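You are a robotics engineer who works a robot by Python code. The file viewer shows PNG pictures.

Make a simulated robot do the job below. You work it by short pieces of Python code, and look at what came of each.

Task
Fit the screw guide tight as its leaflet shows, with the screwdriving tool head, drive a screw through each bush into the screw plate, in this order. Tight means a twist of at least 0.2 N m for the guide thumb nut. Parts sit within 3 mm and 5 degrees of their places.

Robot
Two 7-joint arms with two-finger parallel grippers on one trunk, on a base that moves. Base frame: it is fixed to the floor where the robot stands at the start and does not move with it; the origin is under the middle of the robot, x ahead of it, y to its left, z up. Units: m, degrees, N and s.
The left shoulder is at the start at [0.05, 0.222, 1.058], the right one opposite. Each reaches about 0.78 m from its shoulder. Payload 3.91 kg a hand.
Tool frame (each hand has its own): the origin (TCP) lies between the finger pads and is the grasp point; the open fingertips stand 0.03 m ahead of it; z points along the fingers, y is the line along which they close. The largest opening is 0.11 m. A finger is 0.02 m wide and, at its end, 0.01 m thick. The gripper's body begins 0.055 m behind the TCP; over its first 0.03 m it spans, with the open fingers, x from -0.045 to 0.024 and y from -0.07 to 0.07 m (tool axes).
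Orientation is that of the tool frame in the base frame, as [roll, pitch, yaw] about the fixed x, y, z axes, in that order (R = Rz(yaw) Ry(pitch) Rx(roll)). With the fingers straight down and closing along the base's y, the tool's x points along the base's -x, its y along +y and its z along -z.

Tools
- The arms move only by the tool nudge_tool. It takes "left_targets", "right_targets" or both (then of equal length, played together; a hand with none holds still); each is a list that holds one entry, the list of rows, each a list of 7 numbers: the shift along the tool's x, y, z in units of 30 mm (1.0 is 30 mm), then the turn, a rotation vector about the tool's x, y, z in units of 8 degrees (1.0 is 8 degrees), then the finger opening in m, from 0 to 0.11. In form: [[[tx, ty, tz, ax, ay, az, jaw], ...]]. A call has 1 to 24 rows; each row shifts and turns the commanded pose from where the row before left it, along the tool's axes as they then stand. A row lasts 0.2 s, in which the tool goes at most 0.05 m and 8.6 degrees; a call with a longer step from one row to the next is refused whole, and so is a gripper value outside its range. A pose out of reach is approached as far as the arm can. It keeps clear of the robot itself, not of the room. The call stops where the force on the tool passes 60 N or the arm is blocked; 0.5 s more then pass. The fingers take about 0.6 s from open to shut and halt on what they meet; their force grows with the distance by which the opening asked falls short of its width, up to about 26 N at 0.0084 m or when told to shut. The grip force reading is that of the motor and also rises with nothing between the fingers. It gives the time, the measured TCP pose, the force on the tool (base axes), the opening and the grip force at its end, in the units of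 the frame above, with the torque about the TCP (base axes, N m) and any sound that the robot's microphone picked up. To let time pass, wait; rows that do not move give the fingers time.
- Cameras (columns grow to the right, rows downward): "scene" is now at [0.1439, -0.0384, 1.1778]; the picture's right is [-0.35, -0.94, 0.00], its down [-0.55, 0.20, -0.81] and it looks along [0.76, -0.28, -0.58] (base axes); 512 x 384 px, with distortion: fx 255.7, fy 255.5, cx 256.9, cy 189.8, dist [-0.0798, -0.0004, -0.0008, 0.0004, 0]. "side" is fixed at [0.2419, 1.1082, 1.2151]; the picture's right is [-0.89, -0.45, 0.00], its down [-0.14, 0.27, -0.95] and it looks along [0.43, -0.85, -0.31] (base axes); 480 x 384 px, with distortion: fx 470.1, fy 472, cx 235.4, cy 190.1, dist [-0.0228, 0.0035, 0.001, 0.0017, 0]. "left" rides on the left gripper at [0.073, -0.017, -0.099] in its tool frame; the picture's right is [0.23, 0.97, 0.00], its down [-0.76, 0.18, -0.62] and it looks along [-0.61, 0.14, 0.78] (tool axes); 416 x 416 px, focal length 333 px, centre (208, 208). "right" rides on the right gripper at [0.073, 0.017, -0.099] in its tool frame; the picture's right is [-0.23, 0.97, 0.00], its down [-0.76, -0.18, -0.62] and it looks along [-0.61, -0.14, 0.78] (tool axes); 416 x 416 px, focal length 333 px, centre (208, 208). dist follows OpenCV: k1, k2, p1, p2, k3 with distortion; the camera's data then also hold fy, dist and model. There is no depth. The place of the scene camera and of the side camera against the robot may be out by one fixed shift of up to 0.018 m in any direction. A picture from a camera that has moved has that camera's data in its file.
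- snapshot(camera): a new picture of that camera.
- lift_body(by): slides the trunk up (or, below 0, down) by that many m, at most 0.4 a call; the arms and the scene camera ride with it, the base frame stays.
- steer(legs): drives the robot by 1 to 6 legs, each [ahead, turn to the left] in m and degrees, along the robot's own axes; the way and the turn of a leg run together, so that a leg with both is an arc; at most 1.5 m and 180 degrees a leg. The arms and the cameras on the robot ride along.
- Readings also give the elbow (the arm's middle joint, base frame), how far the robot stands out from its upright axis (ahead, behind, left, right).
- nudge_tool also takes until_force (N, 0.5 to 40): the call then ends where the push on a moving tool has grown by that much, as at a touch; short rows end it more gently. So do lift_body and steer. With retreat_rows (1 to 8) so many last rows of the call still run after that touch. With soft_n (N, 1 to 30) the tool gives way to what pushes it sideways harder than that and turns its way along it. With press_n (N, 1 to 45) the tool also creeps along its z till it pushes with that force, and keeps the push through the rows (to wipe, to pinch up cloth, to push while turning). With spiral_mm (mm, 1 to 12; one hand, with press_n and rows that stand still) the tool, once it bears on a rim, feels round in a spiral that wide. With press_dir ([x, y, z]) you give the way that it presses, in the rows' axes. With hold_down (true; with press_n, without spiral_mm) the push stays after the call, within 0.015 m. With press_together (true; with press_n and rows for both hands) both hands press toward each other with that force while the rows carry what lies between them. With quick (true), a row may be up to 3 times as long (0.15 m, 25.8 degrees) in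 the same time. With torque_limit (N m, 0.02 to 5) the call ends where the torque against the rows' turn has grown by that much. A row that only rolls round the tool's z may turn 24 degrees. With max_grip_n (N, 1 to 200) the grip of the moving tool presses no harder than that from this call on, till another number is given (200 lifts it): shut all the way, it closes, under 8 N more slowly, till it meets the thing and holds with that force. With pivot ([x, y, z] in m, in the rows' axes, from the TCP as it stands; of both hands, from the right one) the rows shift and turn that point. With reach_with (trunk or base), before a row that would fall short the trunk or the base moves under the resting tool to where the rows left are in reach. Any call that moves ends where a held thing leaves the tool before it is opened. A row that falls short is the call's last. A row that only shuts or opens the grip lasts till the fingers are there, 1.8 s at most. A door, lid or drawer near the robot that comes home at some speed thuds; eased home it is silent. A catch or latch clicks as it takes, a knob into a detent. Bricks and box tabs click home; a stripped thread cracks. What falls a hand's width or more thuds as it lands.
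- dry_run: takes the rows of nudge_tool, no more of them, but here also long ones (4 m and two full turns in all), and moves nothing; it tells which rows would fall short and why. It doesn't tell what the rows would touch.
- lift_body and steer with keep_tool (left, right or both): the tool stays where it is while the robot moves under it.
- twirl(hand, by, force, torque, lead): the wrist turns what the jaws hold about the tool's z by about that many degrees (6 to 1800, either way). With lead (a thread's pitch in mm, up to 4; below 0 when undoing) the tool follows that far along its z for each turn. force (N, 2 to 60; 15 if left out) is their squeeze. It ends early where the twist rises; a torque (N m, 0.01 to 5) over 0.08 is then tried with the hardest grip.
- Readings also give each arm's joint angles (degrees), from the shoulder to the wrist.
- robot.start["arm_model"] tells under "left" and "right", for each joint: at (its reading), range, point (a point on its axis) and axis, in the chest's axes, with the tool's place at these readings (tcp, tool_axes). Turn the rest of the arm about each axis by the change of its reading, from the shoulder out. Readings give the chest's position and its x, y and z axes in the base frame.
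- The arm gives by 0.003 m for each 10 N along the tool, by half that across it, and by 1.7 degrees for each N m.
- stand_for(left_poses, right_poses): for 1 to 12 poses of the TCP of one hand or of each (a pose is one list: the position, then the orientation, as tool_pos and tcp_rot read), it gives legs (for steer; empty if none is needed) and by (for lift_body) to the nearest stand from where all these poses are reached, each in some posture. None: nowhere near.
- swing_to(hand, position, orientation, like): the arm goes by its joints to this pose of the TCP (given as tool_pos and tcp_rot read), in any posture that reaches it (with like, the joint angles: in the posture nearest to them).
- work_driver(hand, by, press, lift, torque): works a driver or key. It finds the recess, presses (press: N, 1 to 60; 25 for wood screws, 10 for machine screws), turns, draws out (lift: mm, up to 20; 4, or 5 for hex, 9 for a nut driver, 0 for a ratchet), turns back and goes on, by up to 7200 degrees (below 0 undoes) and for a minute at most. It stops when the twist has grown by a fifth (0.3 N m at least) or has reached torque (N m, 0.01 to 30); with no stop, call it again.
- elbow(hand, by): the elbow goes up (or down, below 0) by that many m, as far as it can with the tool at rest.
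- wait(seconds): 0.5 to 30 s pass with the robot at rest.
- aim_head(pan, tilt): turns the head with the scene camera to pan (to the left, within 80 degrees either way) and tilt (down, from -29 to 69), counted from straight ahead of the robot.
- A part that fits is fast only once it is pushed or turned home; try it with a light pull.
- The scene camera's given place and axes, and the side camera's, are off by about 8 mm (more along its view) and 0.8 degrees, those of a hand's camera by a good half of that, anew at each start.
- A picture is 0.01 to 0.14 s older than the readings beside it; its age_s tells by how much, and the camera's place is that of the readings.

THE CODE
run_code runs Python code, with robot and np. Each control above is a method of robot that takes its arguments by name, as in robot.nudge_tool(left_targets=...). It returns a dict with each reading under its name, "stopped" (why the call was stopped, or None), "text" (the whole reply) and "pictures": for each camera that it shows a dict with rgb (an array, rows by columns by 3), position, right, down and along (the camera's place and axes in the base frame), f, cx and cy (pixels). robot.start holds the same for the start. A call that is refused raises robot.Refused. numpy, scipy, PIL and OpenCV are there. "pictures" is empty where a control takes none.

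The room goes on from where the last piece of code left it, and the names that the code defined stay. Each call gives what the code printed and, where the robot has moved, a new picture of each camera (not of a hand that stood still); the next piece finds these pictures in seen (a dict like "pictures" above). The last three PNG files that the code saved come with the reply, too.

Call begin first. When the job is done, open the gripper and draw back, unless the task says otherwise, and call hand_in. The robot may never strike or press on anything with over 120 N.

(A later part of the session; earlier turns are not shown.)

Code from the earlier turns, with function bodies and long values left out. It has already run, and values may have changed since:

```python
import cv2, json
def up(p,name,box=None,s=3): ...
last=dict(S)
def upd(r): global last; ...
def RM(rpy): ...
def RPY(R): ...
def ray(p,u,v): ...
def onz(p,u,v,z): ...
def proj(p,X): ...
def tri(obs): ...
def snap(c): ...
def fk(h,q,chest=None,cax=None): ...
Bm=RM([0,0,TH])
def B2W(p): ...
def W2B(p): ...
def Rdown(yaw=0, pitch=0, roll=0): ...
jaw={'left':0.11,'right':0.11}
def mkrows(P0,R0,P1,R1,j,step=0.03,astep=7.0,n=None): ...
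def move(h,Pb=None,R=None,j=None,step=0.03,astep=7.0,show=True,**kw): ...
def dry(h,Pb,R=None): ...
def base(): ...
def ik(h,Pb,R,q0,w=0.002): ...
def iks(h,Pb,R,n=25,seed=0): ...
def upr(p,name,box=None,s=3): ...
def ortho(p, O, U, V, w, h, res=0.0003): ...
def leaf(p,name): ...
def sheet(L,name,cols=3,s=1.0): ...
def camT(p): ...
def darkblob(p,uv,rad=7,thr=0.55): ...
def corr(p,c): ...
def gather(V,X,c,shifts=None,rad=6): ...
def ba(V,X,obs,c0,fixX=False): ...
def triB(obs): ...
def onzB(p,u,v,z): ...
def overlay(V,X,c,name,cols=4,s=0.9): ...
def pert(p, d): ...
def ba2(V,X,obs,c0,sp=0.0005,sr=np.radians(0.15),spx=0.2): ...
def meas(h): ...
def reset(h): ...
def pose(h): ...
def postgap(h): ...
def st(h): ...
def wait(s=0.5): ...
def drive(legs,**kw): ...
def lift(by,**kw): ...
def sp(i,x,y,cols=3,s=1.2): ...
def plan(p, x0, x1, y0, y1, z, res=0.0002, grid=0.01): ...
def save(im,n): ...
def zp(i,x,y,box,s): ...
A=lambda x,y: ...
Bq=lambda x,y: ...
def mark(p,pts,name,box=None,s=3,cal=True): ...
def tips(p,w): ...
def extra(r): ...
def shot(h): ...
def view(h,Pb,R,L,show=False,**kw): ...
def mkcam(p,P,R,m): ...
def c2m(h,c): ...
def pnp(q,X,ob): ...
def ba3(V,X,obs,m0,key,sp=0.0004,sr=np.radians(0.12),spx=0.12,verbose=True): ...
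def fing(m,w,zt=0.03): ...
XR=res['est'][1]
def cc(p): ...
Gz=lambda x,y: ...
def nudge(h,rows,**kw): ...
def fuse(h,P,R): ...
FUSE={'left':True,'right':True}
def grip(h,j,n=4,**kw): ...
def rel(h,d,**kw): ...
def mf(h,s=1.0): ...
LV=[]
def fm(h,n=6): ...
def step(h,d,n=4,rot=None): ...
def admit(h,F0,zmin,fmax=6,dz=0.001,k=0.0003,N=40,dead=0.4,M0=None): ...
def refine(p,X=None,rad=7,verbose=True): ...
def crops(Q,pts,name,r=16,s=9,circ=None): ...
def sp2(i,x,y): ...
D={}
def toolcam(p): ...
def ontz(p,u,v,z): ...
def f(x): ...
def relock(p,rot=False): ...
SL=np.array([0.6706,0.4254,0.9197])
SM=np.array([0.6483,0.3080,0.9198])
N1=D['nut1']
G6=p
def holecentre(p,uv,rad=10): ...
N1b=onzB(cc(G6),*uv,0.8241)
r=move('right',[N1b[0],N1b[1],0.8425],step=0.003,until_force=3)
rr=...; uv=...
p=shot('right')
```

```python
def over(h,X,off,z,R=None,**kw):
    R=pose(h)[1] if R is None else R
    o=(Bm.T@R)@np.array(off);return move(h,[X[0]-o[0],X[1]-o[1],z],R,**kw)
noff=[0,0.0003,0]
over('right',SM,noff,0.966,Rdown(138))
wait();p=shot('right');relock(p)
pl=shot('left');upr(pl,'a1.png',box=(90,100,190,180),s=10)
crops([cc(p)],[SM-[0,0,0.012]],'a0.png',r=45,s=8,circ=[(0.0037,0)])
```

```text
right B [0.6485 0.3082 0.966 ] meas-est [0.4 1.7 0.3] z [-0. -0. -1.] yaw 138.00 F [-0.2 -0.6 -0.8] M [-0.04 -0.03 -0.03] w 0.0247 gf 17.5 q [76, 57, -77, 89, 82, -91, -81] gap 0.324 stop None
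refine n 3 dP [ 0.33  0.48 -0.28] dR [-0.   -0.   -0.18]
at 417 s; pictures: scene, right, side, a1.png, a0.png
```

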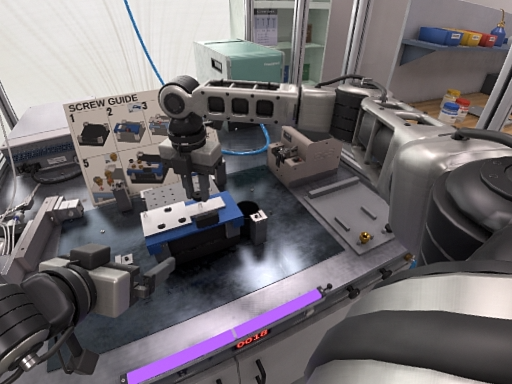

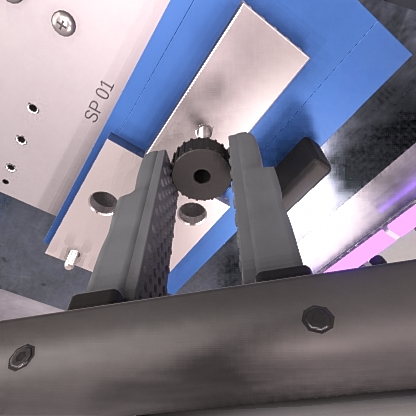

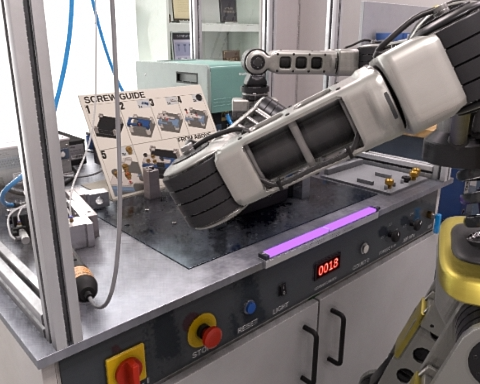

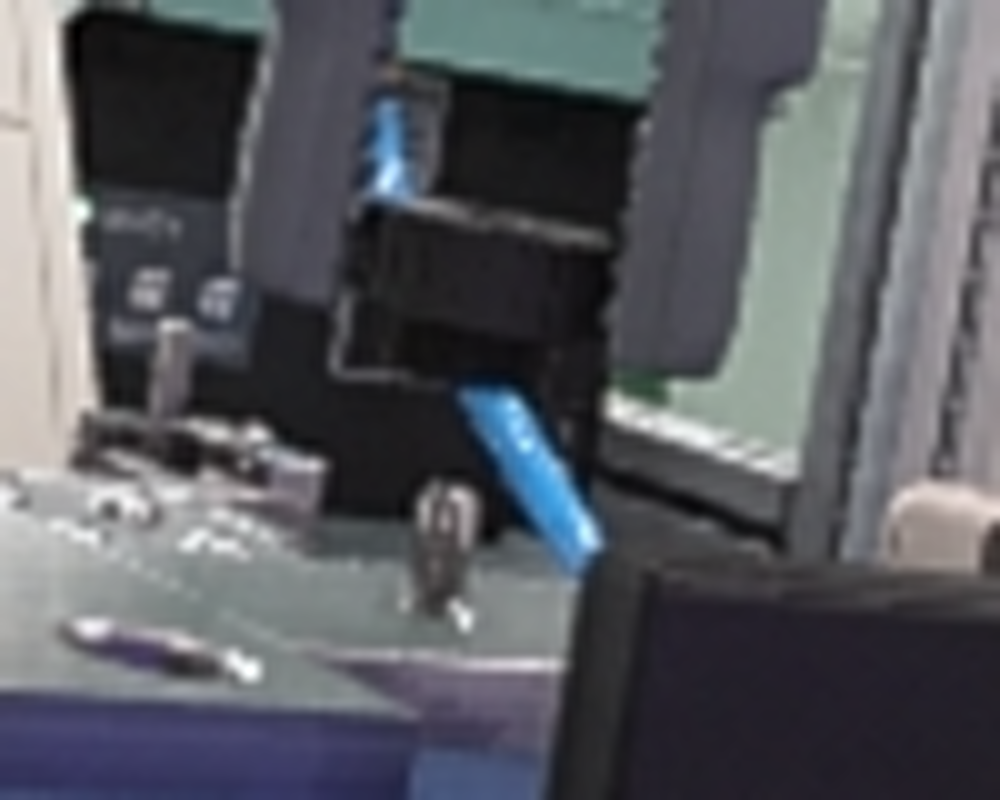

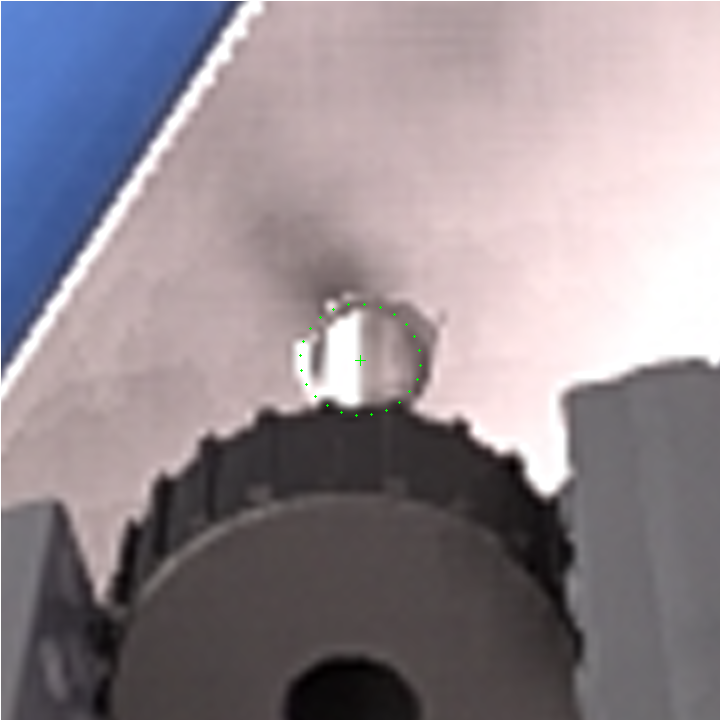

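```python
over('right',SM,noff,0.959)
F0,M0=fm('right',2)
F=admit('right',F0,0.948,M0=M0,fmax=3,dz=0.0007)
pl=shot('left');upr(pl,'a1.png',box=(90,100,190,180),s=8)
```

```text
right B [0.6485 0.3082 0.959 ] meas-est [-0.8 -0.3  1.8] z [-0. -0. -1.] yaw 138.00 F [ 0.4 -0.2  0.3] M [-0.02 -0.03  0.01] w 0.0247 gf 17.5 q [75, 57, -77, 89, 82, -90, -81] gap 0.323 stop None
[0.6485 0.3082 0.959 ] [-0.3  0.1 -0.2] [ 0.05 -0.02  0.  ]
[0.6485 0.3082 0.9583] [-0.1 -0.2  0.3] [-0.    0.03  0.01]
[0.6485 0.3082 0.9576] [-0.3 -0.2  0.1] [-0.    0.01  0.02]
[0.6485 0.3082 0.9569] [-0.1  0.3  0.2] [ 0.02  0.03 -0.02]
[0.6485 0.3082 0.9562] [-0.3  0.2 -0.1] [-0.01 -0.01  0.01]
[0.6485 0.3082 0.9555] [ 0.   0.4 -0.4] [0.   0.02 0.03]
[0.6485 0.3082 0.9548] [-0.4  0.4  0.1] [-0.01 -0.01  0.02]
[0.6485 0.3083 0.9541] [-0.1 -0.2 -0.2] [-0.02  0.01 -0.01]
[0.6485 0.3083 0.9534] [-0.4  0.2  0.1] [-0.01  0.04  0.  ]
[0.6484 0.3083 0.9527] [-0.  -0.2 -0.5] [-0.05 -0.01  0.03]
[0.6484 0.3083 0.952 ] [-0.2  0.1 -0.2] [-0.   -0.    0.03]
[0.6484 0.3083 0.9513] [-0.5  0.1 -0.3] [-0.01  0.02  0.01]
[0.6482 0.3083 0.9506] [-0.2  0.2 -0.2] [ 0.01  0.   -0.02]
[0.6482 0.3083 0.9499] [-0.5  0.1 -0.1] [0.01 0.01 0.  ]
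[0.6481 0.3083 0.9492] [ 0.2  0.  -0.1] [-0.04 -0.03  0.02]
[0.6481 0.3083 0.9485] [-0.2 -0.6 -0.7] [ 0.05 -0.    0.01]
[0.6481 0.3082 0.9478] [ 0.1 -0.2 -1.8] [-0.02 -0.03 -0.02]
at 437 s; pictures: scene, right, side, a1.png
```

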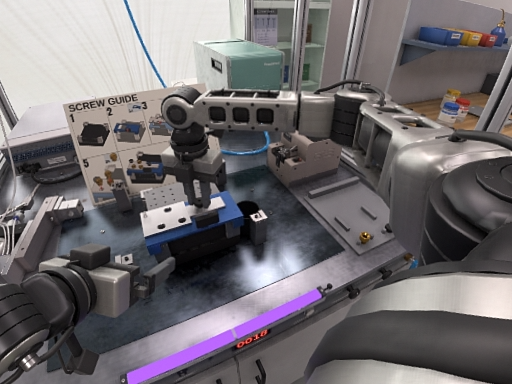

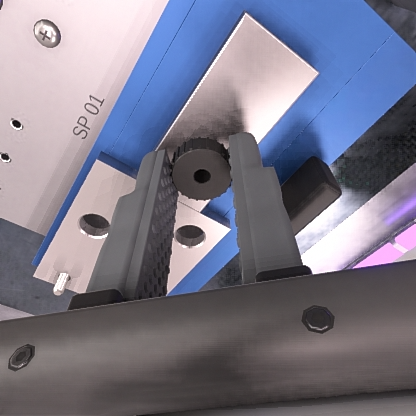

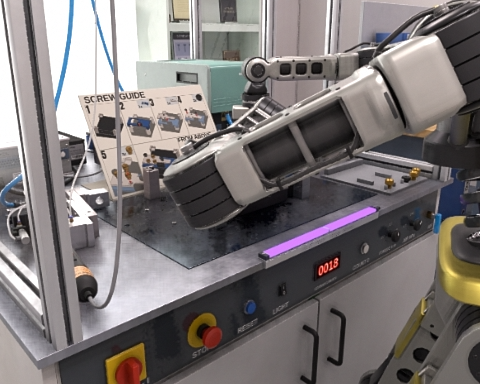

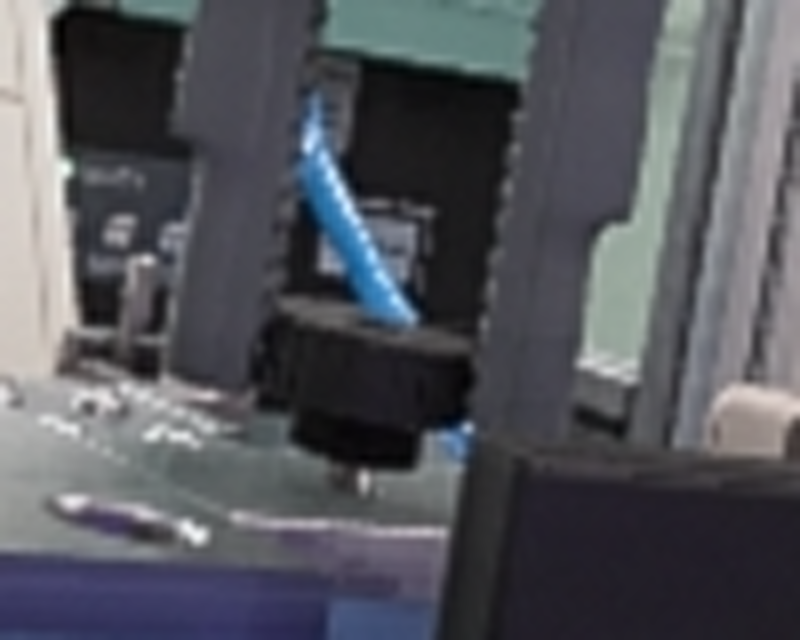

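```python
F=admit('right',F0,0.9455,M0=M0,fmax=2,dz=0.0005)
print(fm('right',2))
pl=shot('left');upr(pl,'a1.png',box=(90,100,190,180),s=8)
```

```text
[0.6481 0.3082 0.9478] [-0.  -0.3 -2.2] [ 0.02 -0.    0.  ]
[0.6481 0.3082 0.9473] [-0.6 -0.3  0. ] [-0.01 -0.01 -0.02]
[0.6479 0.3082 0.9468] [-0.3 -0.3  0.2] [-0.02  0.01  0.  ]
[0.6479 0.3082 0.9463] [-0.3 -0.1  2.2] [-0.01 -0.01  0.03]
(array([ 0.01, -0.37,  2.36]), array([ 0.002, -0.02 ,  0.02 ]))
at 443 s; pictures: scene, side, a1.png
```

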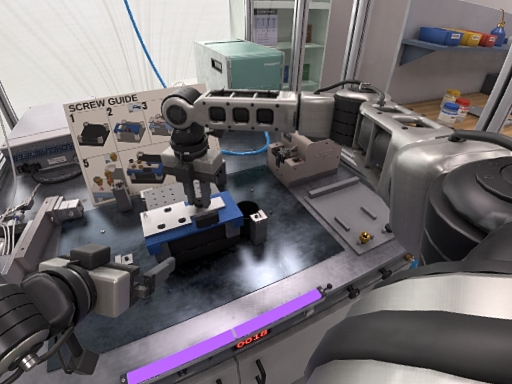

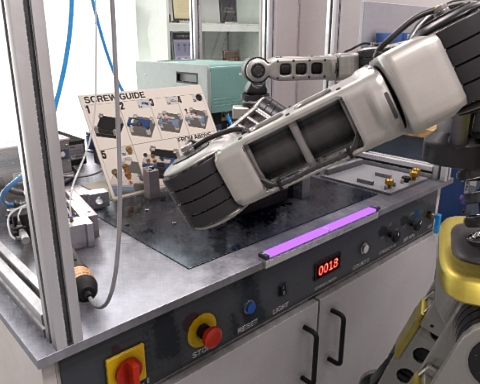

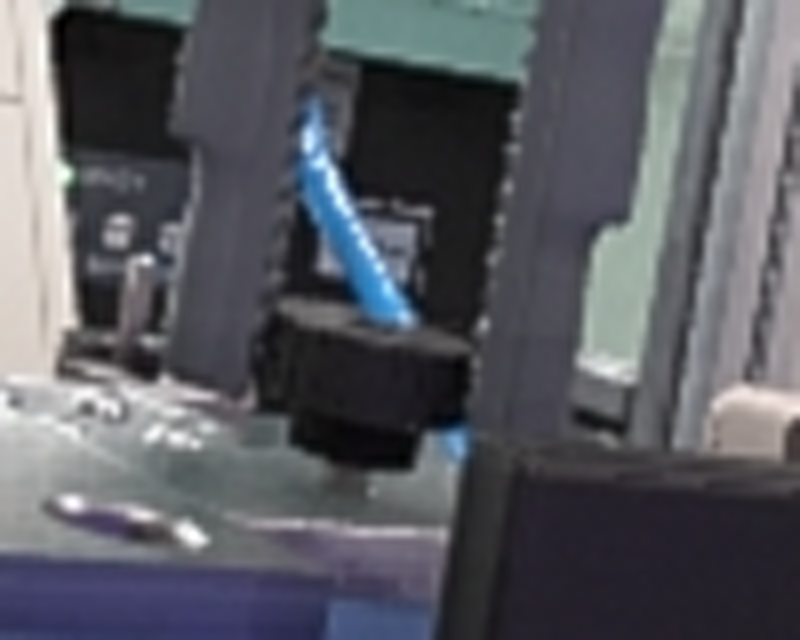

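```python
grip('right',0.0,max_grip_n=200,n=2)
r=upd(robot.twirl(hand='right',by=1440,force=15,torque=0.3,lead=1.0));extra(r);reset('right');st('right')
pl=shot('left');upr(pl,'a1.png',box=(90,100,190,180),s=8)
```

```text
right B [0.6479 0.3082 0.9463] meas-est [0.1 0.  2.1] z [-0. -0. -1.] yaw 138.00 F [0.3 0.3 2.4] M [ 0.    0.02 -0.01] w 0.0245 gf 25.4 q [74, 57, -77, 89, 81, -89, -82] gap 0.323 stop None
   > fingers rolled: 1310.0
   > strokes: 8
right B [0.648  0.3076 0.943 ] meas-est [0. 0. 0.] z [ 0.01  -0.001 -1.   ] yaw -92.92 F [ 0.4 -1.1 -0.2] M [0. 0. 0.] w 0.0388 gf 0.1 q [40, 38, -21, 89, 48, -115, 136] gap 0.376 stop None
at 509 s; pictures: scene, right, side, a1.png
```

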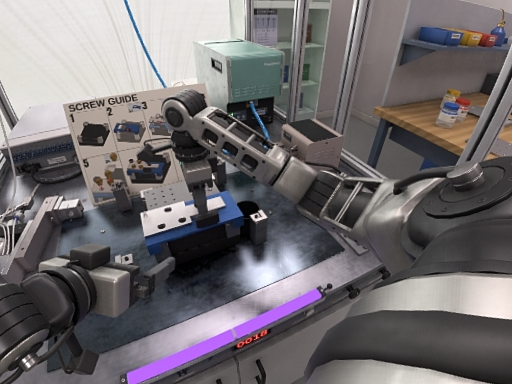

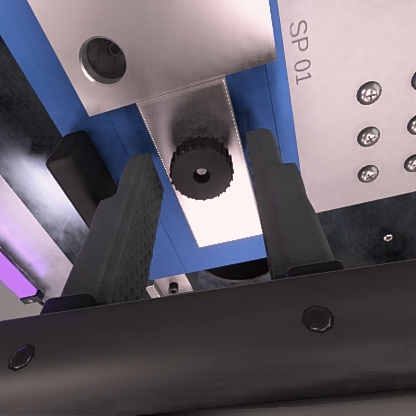

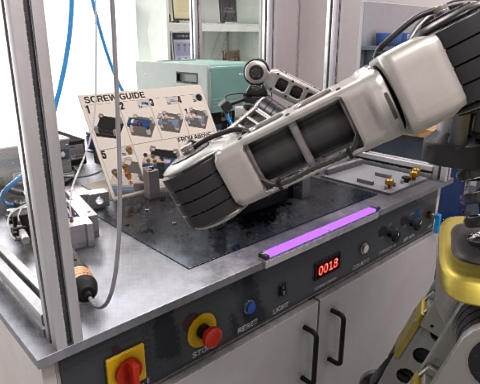

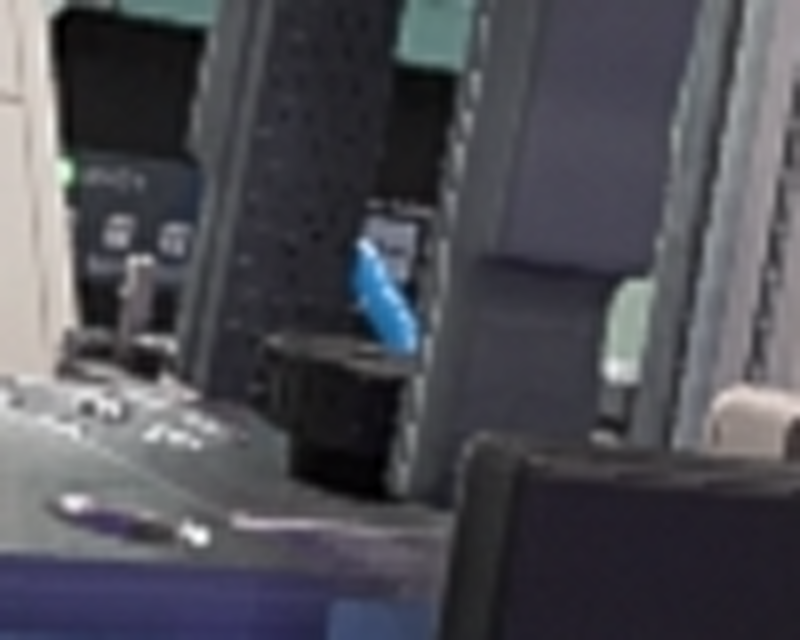

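```python
print(r['text'][-600:]);print(W2B(last['right_elbow']))
r=upd(robot.elbow(hand='right',by=0.13));extra(r);reset('right');st('right');print(W2B(last['right_elbow']))
p=shot('right');uv,rr=holecentre(p,proj(toolcam(p),[0,0,0.0184]),14);print(uv,rr,ontz(p,*uv,0.0184))
up(p,'a0.png',box=(140,110,270,230),s=6)
```

```text
179.4, 0.0, 66.4]
right_force: [0.0, -1.2, -0.2]
right_mean force: [-0.12, 0.12, -0.18]
right_moment: [0.0, 0.0, 0.0]
right_grip_width: 0.0388
right_gripper_force: 0.1
right_joint angles: [40.8, 38.3, -21.8, 89.9, 48.3, -115.2, 136.1]
right_elbow: [0.4605, -0.0293, 1.021]
trunk travel left (down, up): [-0.432, 0.051]
robot x, y, heading: [0.2196, 0.3563, 4.0]
stands out: [0.551, 0.293, 0.343, 0.471]
chest position: [0.2152, 0.3552, 1.1888]
chest axes: [[0.9975, 0.0705, 0.0], [-0.0705, 0.9975, 0.0], [0.0, 0.0, 1.0]]
head pan, tilt: [-50.0, 38.1]
stops so far: 3
fingers rolled: 1310.0
strokes: 8
[0.4412 0.1352 1.021 ]
right B [0.6479 0.3074 0.9426] meas-est [0. 0. 0.] z [ 0.009 -0.002 -1.   ] yaw -93.02 F [0.1 0.7 0.3] M [ 0.01 -0.01 -0.01] w 0.0388 gf 0.2 q [75, 57, -80, 89, 81, -86, 149] gap 0.321 stop None
[0.4674 0.0795 1.1513]
[201.6596 176.9716] 6.699380116989518 [-0.0004  0.0002  0.0184]
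at 511 s; pictures: scene, side, a0.png
```

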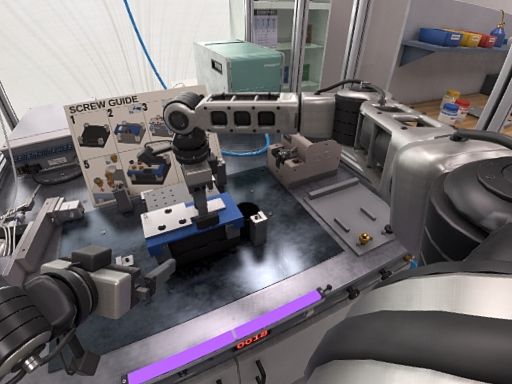

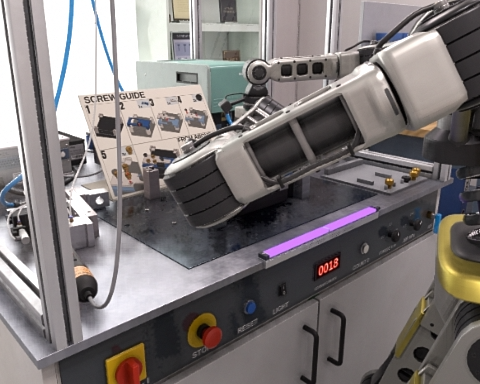

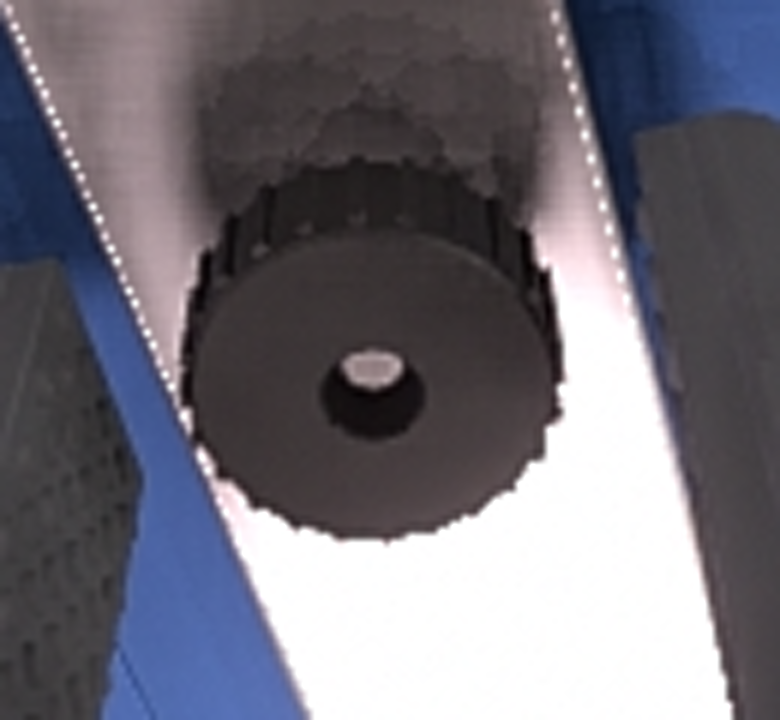

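```python
jaw['right']=0.039
move('right',[0.6481,0.3080,0.9428],Rdown(20))
move('right',[0.6481,0.3080,0.9428],Rdown(130))
r=upd(robot.twirl(hand='right',by=720,force=15,torque=0.3,lead=1.0));extra(r);reset('right');st('right');print(r['stopped'],W2B(last['right_elbow']))
pl=shot('left');upr(pl,'a1.png',box=(90,100,190,180),s=8)
```

```text
right B [0.6481 0.308  0.9428] meas-est [ 0.2 -0.8 -0.2] z [-0.  0. -1.] yaw 20.00 F [ 0.1  0.3 -0.2] M [-0.   -0.02 -0.01] w 0.0388 gf 0.0 q [76, 57, -83, 89, 82, -85, 35] gap 0.322 stop None
right B [0.6481 0.308  0.9428] meas-est [-0.1 -0.7 -0.3] z [-0.  0. -1.] yaw 130.00 F [-0.1 -0.5  0.8] M [ 0.02 -0.02 -0.01] w 0.0388 gf 0.0 q [78, 57, -85, 89, 83, -84, -74] gap 0.323 stop None
   > fingers rolled: 150.0
   > strokes: 3
right B [0.6484 0.3091 0.9443] meas-est [0. 0. 0.] z [-0.001  0.001 -1.   ] yaw -37.52 F [-0.1  0.3  0.1] M [-0.02  0.02  0.01] w 0.0396 gf 0.1 q [68, 56, -70, 88, 78, -90, 92] gap 0.325 stop the twist at the wrist rose to the torque asked for
the twist at the wrist rose to the torque asked for [0.467  0.0856 1.1331]
at 533 s; pictures: scene, right, side, a1.png
```

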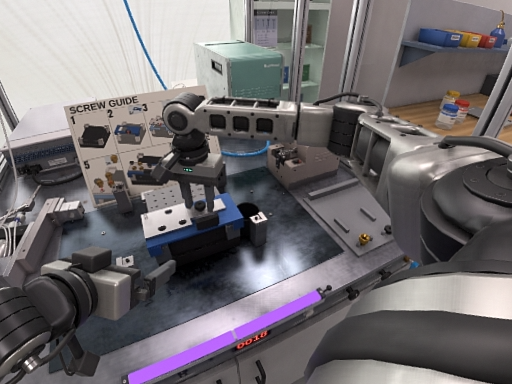

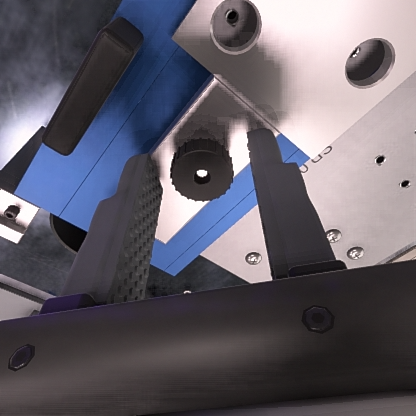

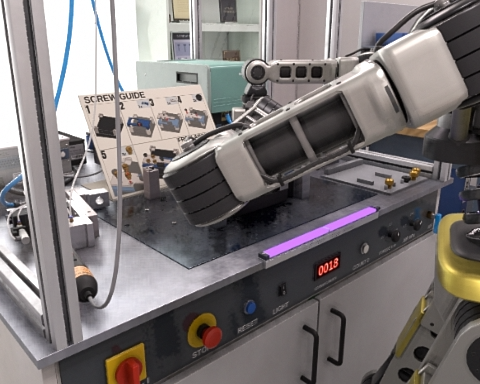

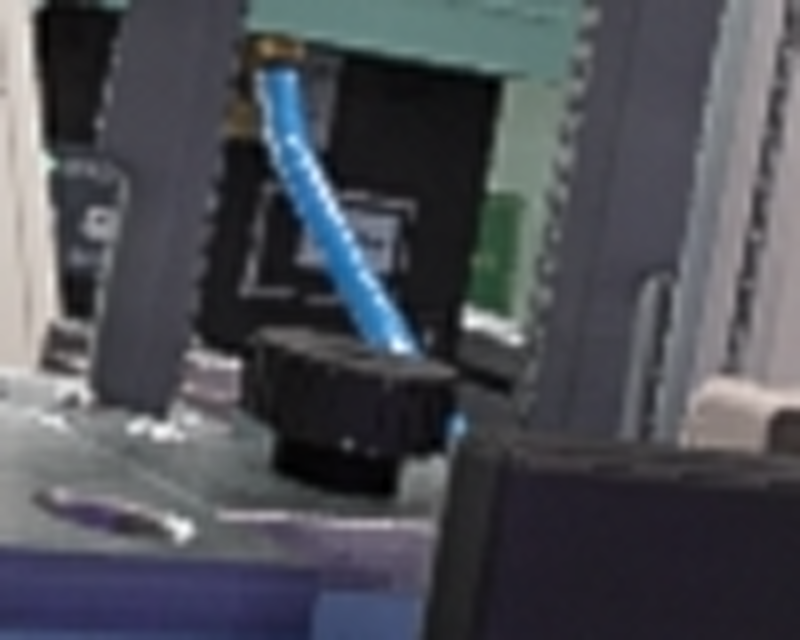

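```python
def twist(h,target=0.28,da=1.0,N=25):
    F,M=fm(h,2);print('start',F,M)
    tot=0
    for i in range(N):
        F,M,r=step(h,np.zeros(3),n=2,rot=[0,0,-da]);tot+=da
        print(tot,F.round(1),M.round(2),last[h+'_grip_width'])
        if M[2]>target or r['stopped']: break
    print('hold',fm(h,3))
    return tot
p=shot('right');print(ontz(p,*holecentre(p,proj(toolcam(p),[0,0,0.0184])+[0,4],14)[0],0.0184))
grip('right',0.0,max_grip_n=200)
A0=shot('right')
tot=twist('right')
A1=shot('right')
sheet([A0['rgb'][110:230,140:270],A1['rgb'][110:230,140:270]],'a0.png',cols=2,s=5)
```

```text
[-0.0014 -0.0001  0.0184]
right B [0.6484 0.3091 0.9443] meas-est [-0.1 -0.   0.1] z [-0.001  0.001 -1.   ] yaw -37.52 F [ 0.2 -0.6  0.2] M [0.03 0.03 0.02] w 0.0248 gf 25.8 q [68, 56, -70, 88, 78, -90, 92] gap 0.325 stop None
start [-0.02 -0.37  0.19] [-0.012  0.033  0.025]
1.0 [ 0.4 -0.3 -0.2] [ 0.04 -0.    0.3 ] 0.0248
hold (array([-0.04, -0.19, -0.04]), array([0.011, 0.036, 0.187]))
at 538 s; pictures: scene, right, side, a0.png
```

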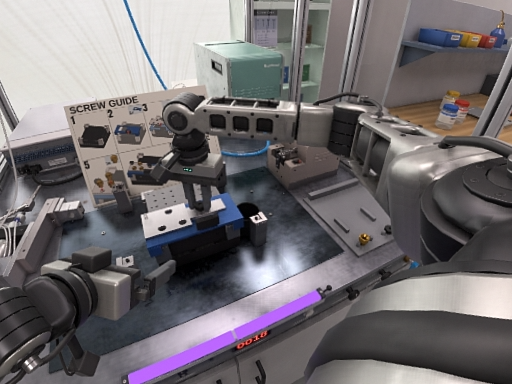

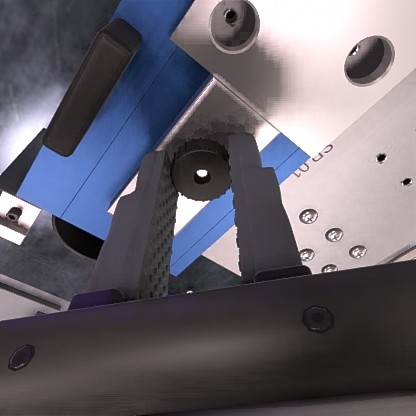

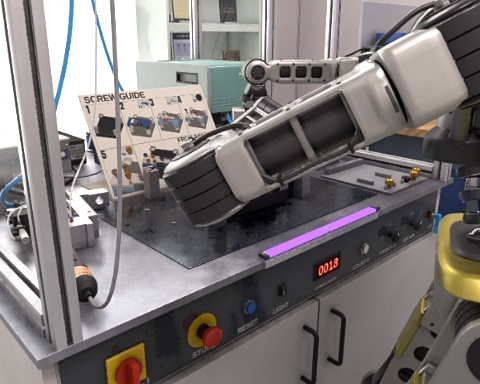

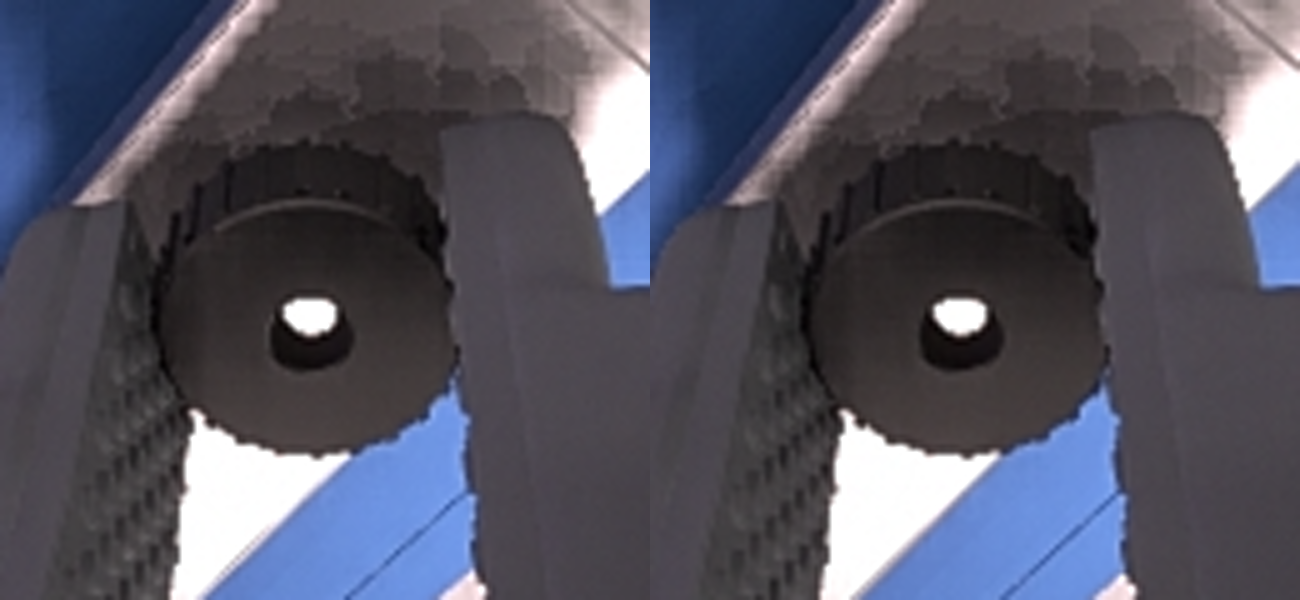

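```python
tot=twist('right',target=0.40,da=0.5,N=10)
A2=shot('right')
sheet([A0['rgb'][110:230,140:270],A2['rgb'][110:230,140:270]],'a0.png',cols=2,s=5)
```

```text
start [-0.18 -0.23  0.19] [-0.023  0.034  0.11 ]
0.5 [-0.2  0.1 -0.2] [ 0.04 -0.03  0.22] 0.0248
1.0 [ 0.4 -0.4  0.1] [0.03 0.   0.21] 0.0248
1.5 [-0.1 -0.   0. ] [0.03 0.   0.32] 0.0248
2.0 [0.5 0.2 0.1] [ 0.05 -0.04  0.27] 0.0248
2.5 [ 0.3 -0.   0.2] [-0.03 -0.    0.19] 0.0248
3.0 [ 0.1 -0.4  0.1] [-0.02 -0.02  0.24] 0.0248
3.5 [ 0.2 -0.1  0.2] [-0.05  0.01  0.26] 0.0248
4.0 [ 0.1 -0.2  0.1] [-0.03  0.01  0.33] 0.0248
4.5 [-0.   0.3 -0.2] [-0.01 -0.03  0.31] 0.0248
5.0 [0.1 0.3 0. ] [ 0.04 -0.    0.27] 0.0248
hold (array([ 0.2 ,  0.01, -0.05]), array([-0.004,  0.009,  0.163]))
at 547 s; pictures: scene, right, side, a0.png
```

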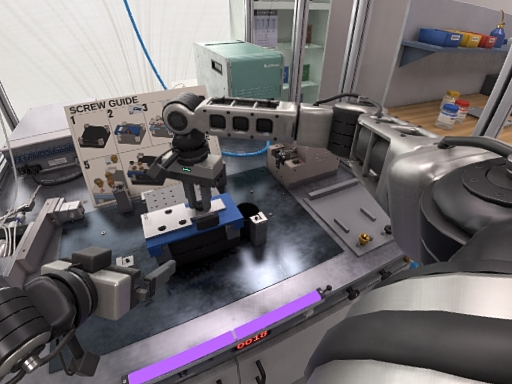

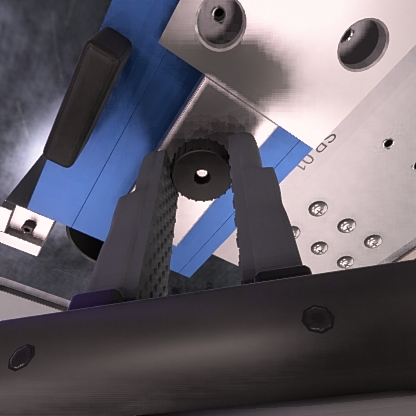

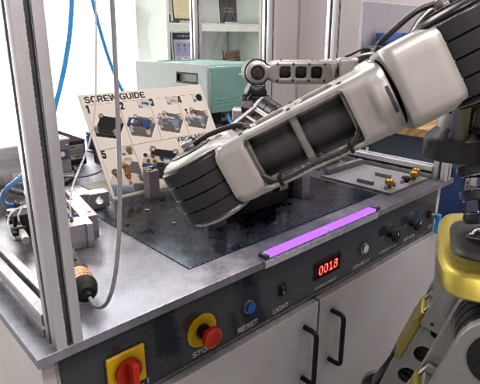

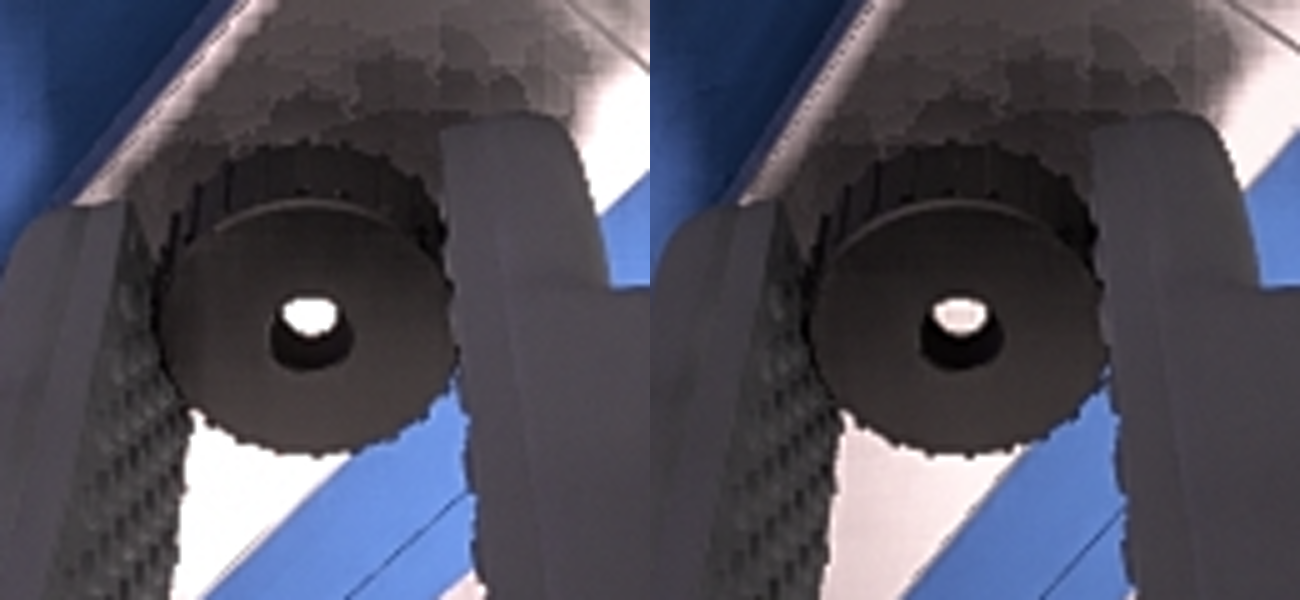

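```python
def steady(h,deg=20,per=1.0,lim=0.4):
    n=int(deg/per);y0=RPY(Bm.T@meas(h)[1])[2]
    r=nudge(h,[[0,0,0,0,0,per/8,0.0]]*n,torque_limit=lim)
    print('turned',y0-RPY(Bm.T@meas(h)[1])[2],W2B(r[h+'_moment']).round(2),r['stopped']);return r
wait(2)
r=steady('right',20,1.0,0.38)
print(fm('right',2))
A2=shot('right')
sheet([A0['rgb'][110:230,140:270],A2['rgb'][110:230,140:270]],'a0.png',cols=2,s=5)
```

```text
turned 19.500000000000014 [ 0.03 -0.01  0.2 ] None
(array([0.09, 0.41, 0.02]), array([ 0.001, -0.016,  0.17 ]))
at 555 s; pictures: scene, right, side, a0.png
```

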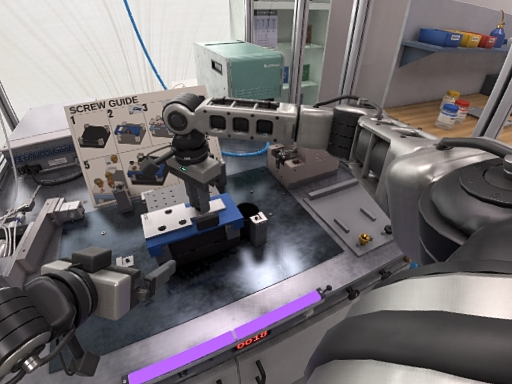

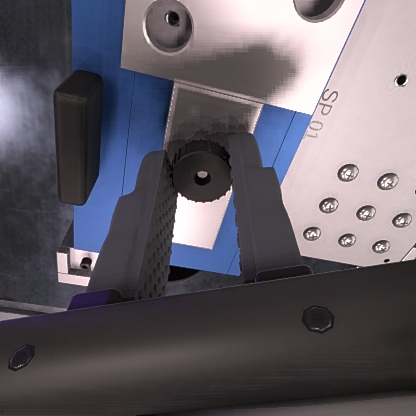

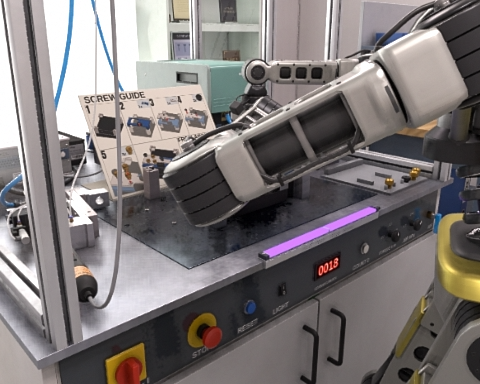

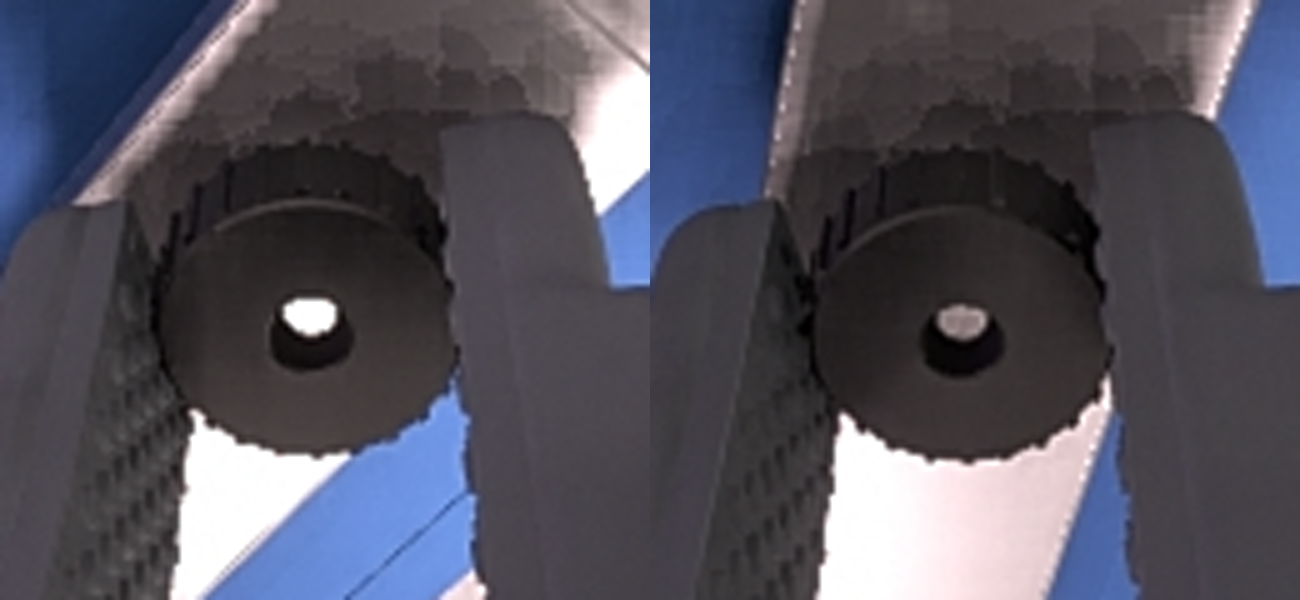

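```python
def unwrap(p,c,r0=0.009,r1=0.014,z=None):
    q=toolcam(p);a=np.radians(np.arange(0,360,0.5));rs=np.linspace(r0,r1,40)
    aa,rr=np.meshgrid(a,rs);X=np.stack([c[0]+rr*np.cos(aa),c[1]+rr*np.sin(aa),np.full(aa.shape,c[2])],-1)
    uv=proj(q,X.reshape(-1,3)).reshape(len(rs),len(a),2).astype(np.float32)
    return cv2.remap(np.ascontiguousarray(p['rgb']),uv[...,0],uv[...,1],cv2.INTER_CUBIC)
def unside(p,c,r=0.0121):
    q=toolcam(p);a=np.radians(np.arange(-70,70,0.15));zs=np.linspace(-0.001,0.011,60)
    aa,zz=np.meshgrid(a,zs);X=np.stack([c[0]+r*np.cos(aa),c[1]+r*np.sin(aa),c[2]+zz],-1)
    uv=proj(q,X.reshape(-1,3)).reshape(len(zs),len(a),2).astype(np.float32)
    im=cv2.remap(np.ascontiguousarray(p['rgb']),uv[...,0],uv[...,1],cv2.INTER_CUBIC)
    return np.clip(im.astype(float)*3,0,255).astype(np.uint8)
KS=[A0,A1,A2]
for i in range(4):
    r=nudge('right',[[0,0,0,0,0,2/8,0.0]]*2);print(W2B(r['right_moment']).round(2),RPY(Bm.T@meas('right')[1])[2]);KS.append(shot('right'))
c=np.array([-0.0002,0.0003,0.0187])
save(np.vstack([np.hstack([unside(p,c),unwrap(p,c)[:,200:520].repeat(2,0)[10:70].repeat(1,1)]) for p in KS]),'a0.png')
```

```text
[ 0.   -0.03  0.14] 112.78
[0.01 0.01 0.17] 108.97999999999999
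[ 0.02 -0.02  0.29] 105.08
[0.02 0.02 0.35] 101.28000000000002
at 558 s; pictures: scene, right, side, a0.png
```

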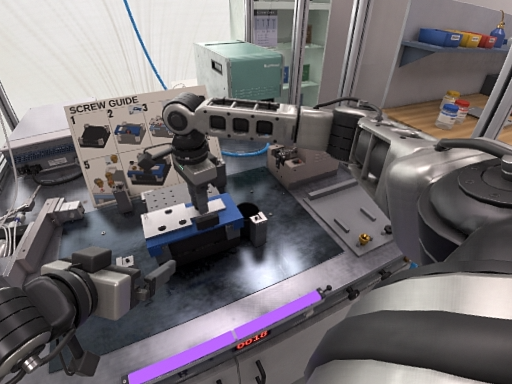

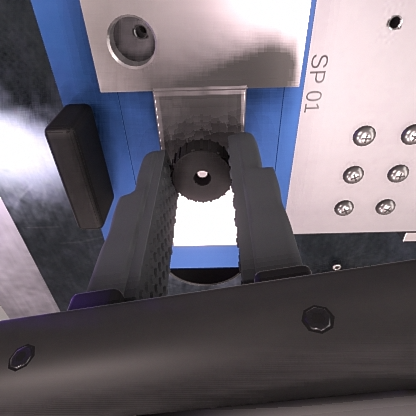

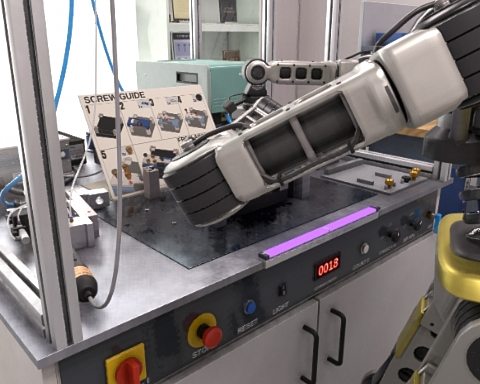

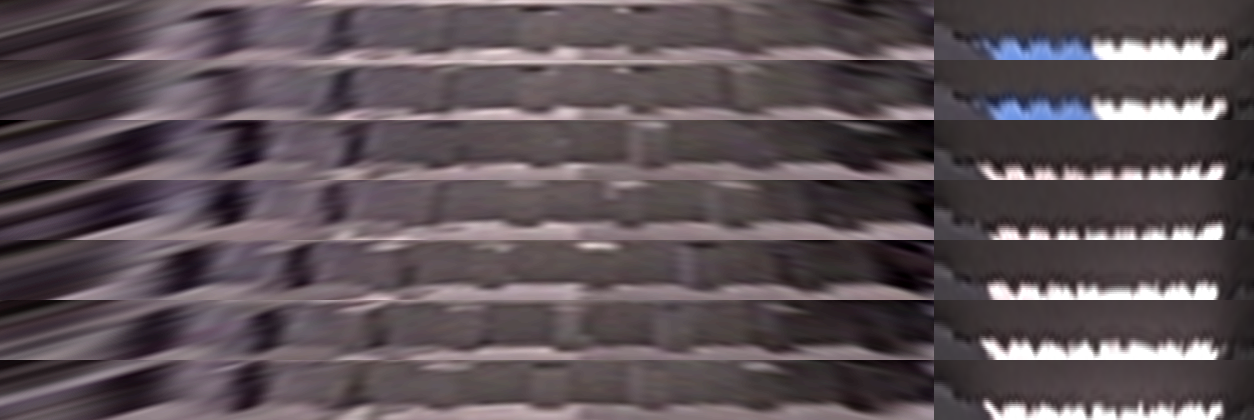

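```python
grip('right',0.04)
reset('right');FUSE['right']=True
rel('right',[0,0,0.06],step=0.015)
move('right',[0.66,0.37,1.0],Rdown(-60,0));wait();p=shot('right');relock(p,rot=True)
N2=D['nut2']+[0.001,0,0]
move('right',[0.55,0.15,1.02],Rdown(-90,0),j=0.04,show=False)
move('right',[N2[0],N2[1],0.95],Rdown(-90,0),show=False)
move('right',[N2[0],N2[1],0.868],step=0.015)
wait();G6=shot('right')
uv,rr=holecentre(G6,proj(cc(G6),B2W(N2)),12);N2b=onzB(cc(G6),*uv,0.8241);print(uv,rr,N2b)
crops([cc(G6)],[N2b],'a0.png',r=45,s=6,circ=[(0.0025,0),(0.0122,0),(0.0122,-0.010)])
```

```text
right B [0.6484 0.3091 0.9443] meas-est [-0.   0.3 -1.1] z [-0.001  0.001 -1.   ] yaw -79.52 F [ 0.2 -0.2 -0.1] M [-0.01  0.02 -0.03] w 0.0404 gf 0.1 q [65, 55, -66, 88, 76, -92, 134] gap 0.326 stop None
right B [0.6483 0.3087 1.003 ] meas-est [-0.1 -0.7 -0.1] z [-0.002 -0.    -1.   ] yaw -79.62 F [0.2 0.4 0.4] M [-0.02 -0.01  0.  ] w 0.0404 gf 0.1 q [71, 55, -63, 90, 79, -101, 135] gap 0.328 stop None
right B [0.6598 0.3704 0.9999] meas-est [-0.4  0.9 -0.1] z [-0.002 -0.001 -1.   ] yaw -60.01 F [ 0.4 -0.3 -1. ] M [0.   0.04 0.  ] w 0.0404 gf 0.0 q [74, 44, -65, 81, 77, -101, 118] gap 0.385 stop None
refine n 9 dP [-0.59 -0.53 -0.57] dR [ 0.02  0.12 -0.02]
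right B [ 0.4628 -0.1299  0.8679] meas-est [ 1.6 -0.1 -0.6] z [ 0.002  0.    -1.   ] yaw -89.95 F [-0.2 -0.3 -0.9] M [-0.   -0.02 -0.01] w 0.0404 gf 0.0 q [67, 115, -107, 86, 104, -52, 79] gap 0.113 stop None
[202.9302 145.4333] 12.450578884995911 [ 0.4634 -0.1298  0.8241]
at 569 s; pictures: scene, right, side, a0.png
```

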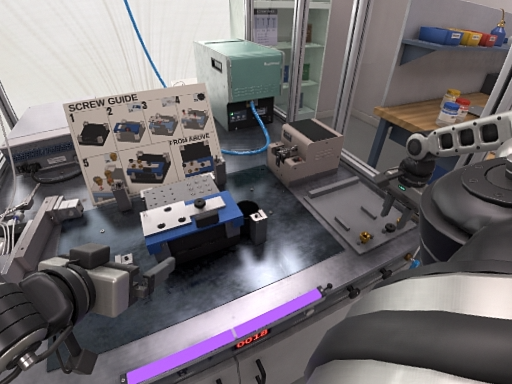

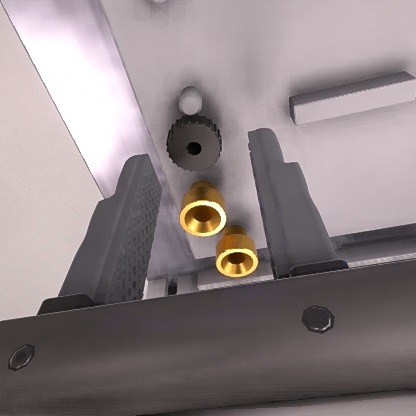

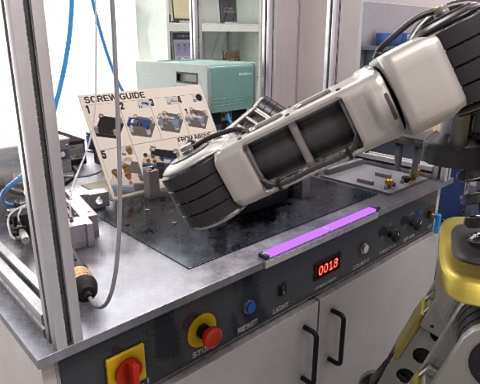

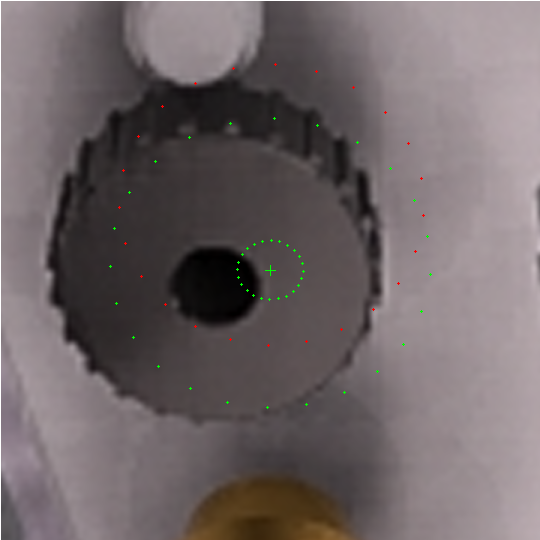

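```python
uv,rr=holecentre(G6,(194,148),11);N2b=onzB(cc(G6),*uv,0.8241);print(uv,rr,N2b)
FUSE['right']=False
move('right',[N2b[0],N2b[1],0.855],show=False,j=0.036);wait()
G6=shot('right');uv,rr=holecentre(G6,proj(cc(G6),B2W(N2b)),12);N2b=onzB(cc(G6),*uv,0.8241);print(uv,rr,N2b)
assert 6<rr<8.5
r=move('right',[N2b[0],N2b[1],0.8425],step=0.003,until_force=3)
if not r['stopped']:
    G7=shot('right')
    grip('right',0.0,max_grip_n=20)
    print(fm('right',2))
    rel('right',[0,0,0.03],step=0.006)
    G8=shot('right')
    for g in (G7,G8):
        uv,rr=holecentre(g,proj(toolcam(g),[0,0,0.0184]),14);noff=ontz(g,*uv,0.0184);print(uv,rr,noff)
    sheet([G7['rgb'][100:280,120:300],G8['rgb'][100:280,120:300]],'a0.png',cols=2,s=3)
```

```text
[193.596 147.947] 6.93287767191607 [ 0.459  -0.1301  0.8241]
[202.1243 160.2544] 7.334464586120832 [ 0.4594 -0.1302  0.8241]
right B [ 0.4594 -0.1302  0.8425] meas-est [-0.1 -0.4 -0.3] z [ 0.002  0.    -1.   ] yaw -89.95 F [-0.   0.3  0.5] M [ 0.02  0.02 -0.02] w 0.0364 gf 0.1 q [67, 113, -111, 85, 106, -49, 78] gap 0.112 stop None
right B [ 0.4594 -0.1302  0.8425] meas-est [ 1.3 -0.3 -0. ] z [ 0.002  0.    -1.   ] yaw -89.95 F [ 0.1 -0.2 -0.3] M [ 0.   -0.03 -0.01] w 0.0251 gf 17.7 q [67, 113, -111, 84, 106, -49, 78] gap 0.111 stop None
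(array([-0.  ,  0.01,  0.03]), array([ 0.002,  0.022, -0.03 ]))
right B [ 0.4594 -0.1302  0.8725] meas-est [ 0.9 -1.4 -0.3] z [ 0.002  0.    -1.   ] yaw -89.95 F [-0.1 -0.  -0.7] M [0.04 0.01 0.01] w 0.0251 gf 18.1 q [66, 116, -105, 87, 105, -54, 78] gap 0.11 stop None
[202.3571 174.9396] 7.611333607551958 [0.0004 0.0007 0.0184]
[200.9895 174.4947] 7.776816725043752 [0.0007 0.0002 0.0184]
at 575 s; pictures: scene, right, side, a0.png
```

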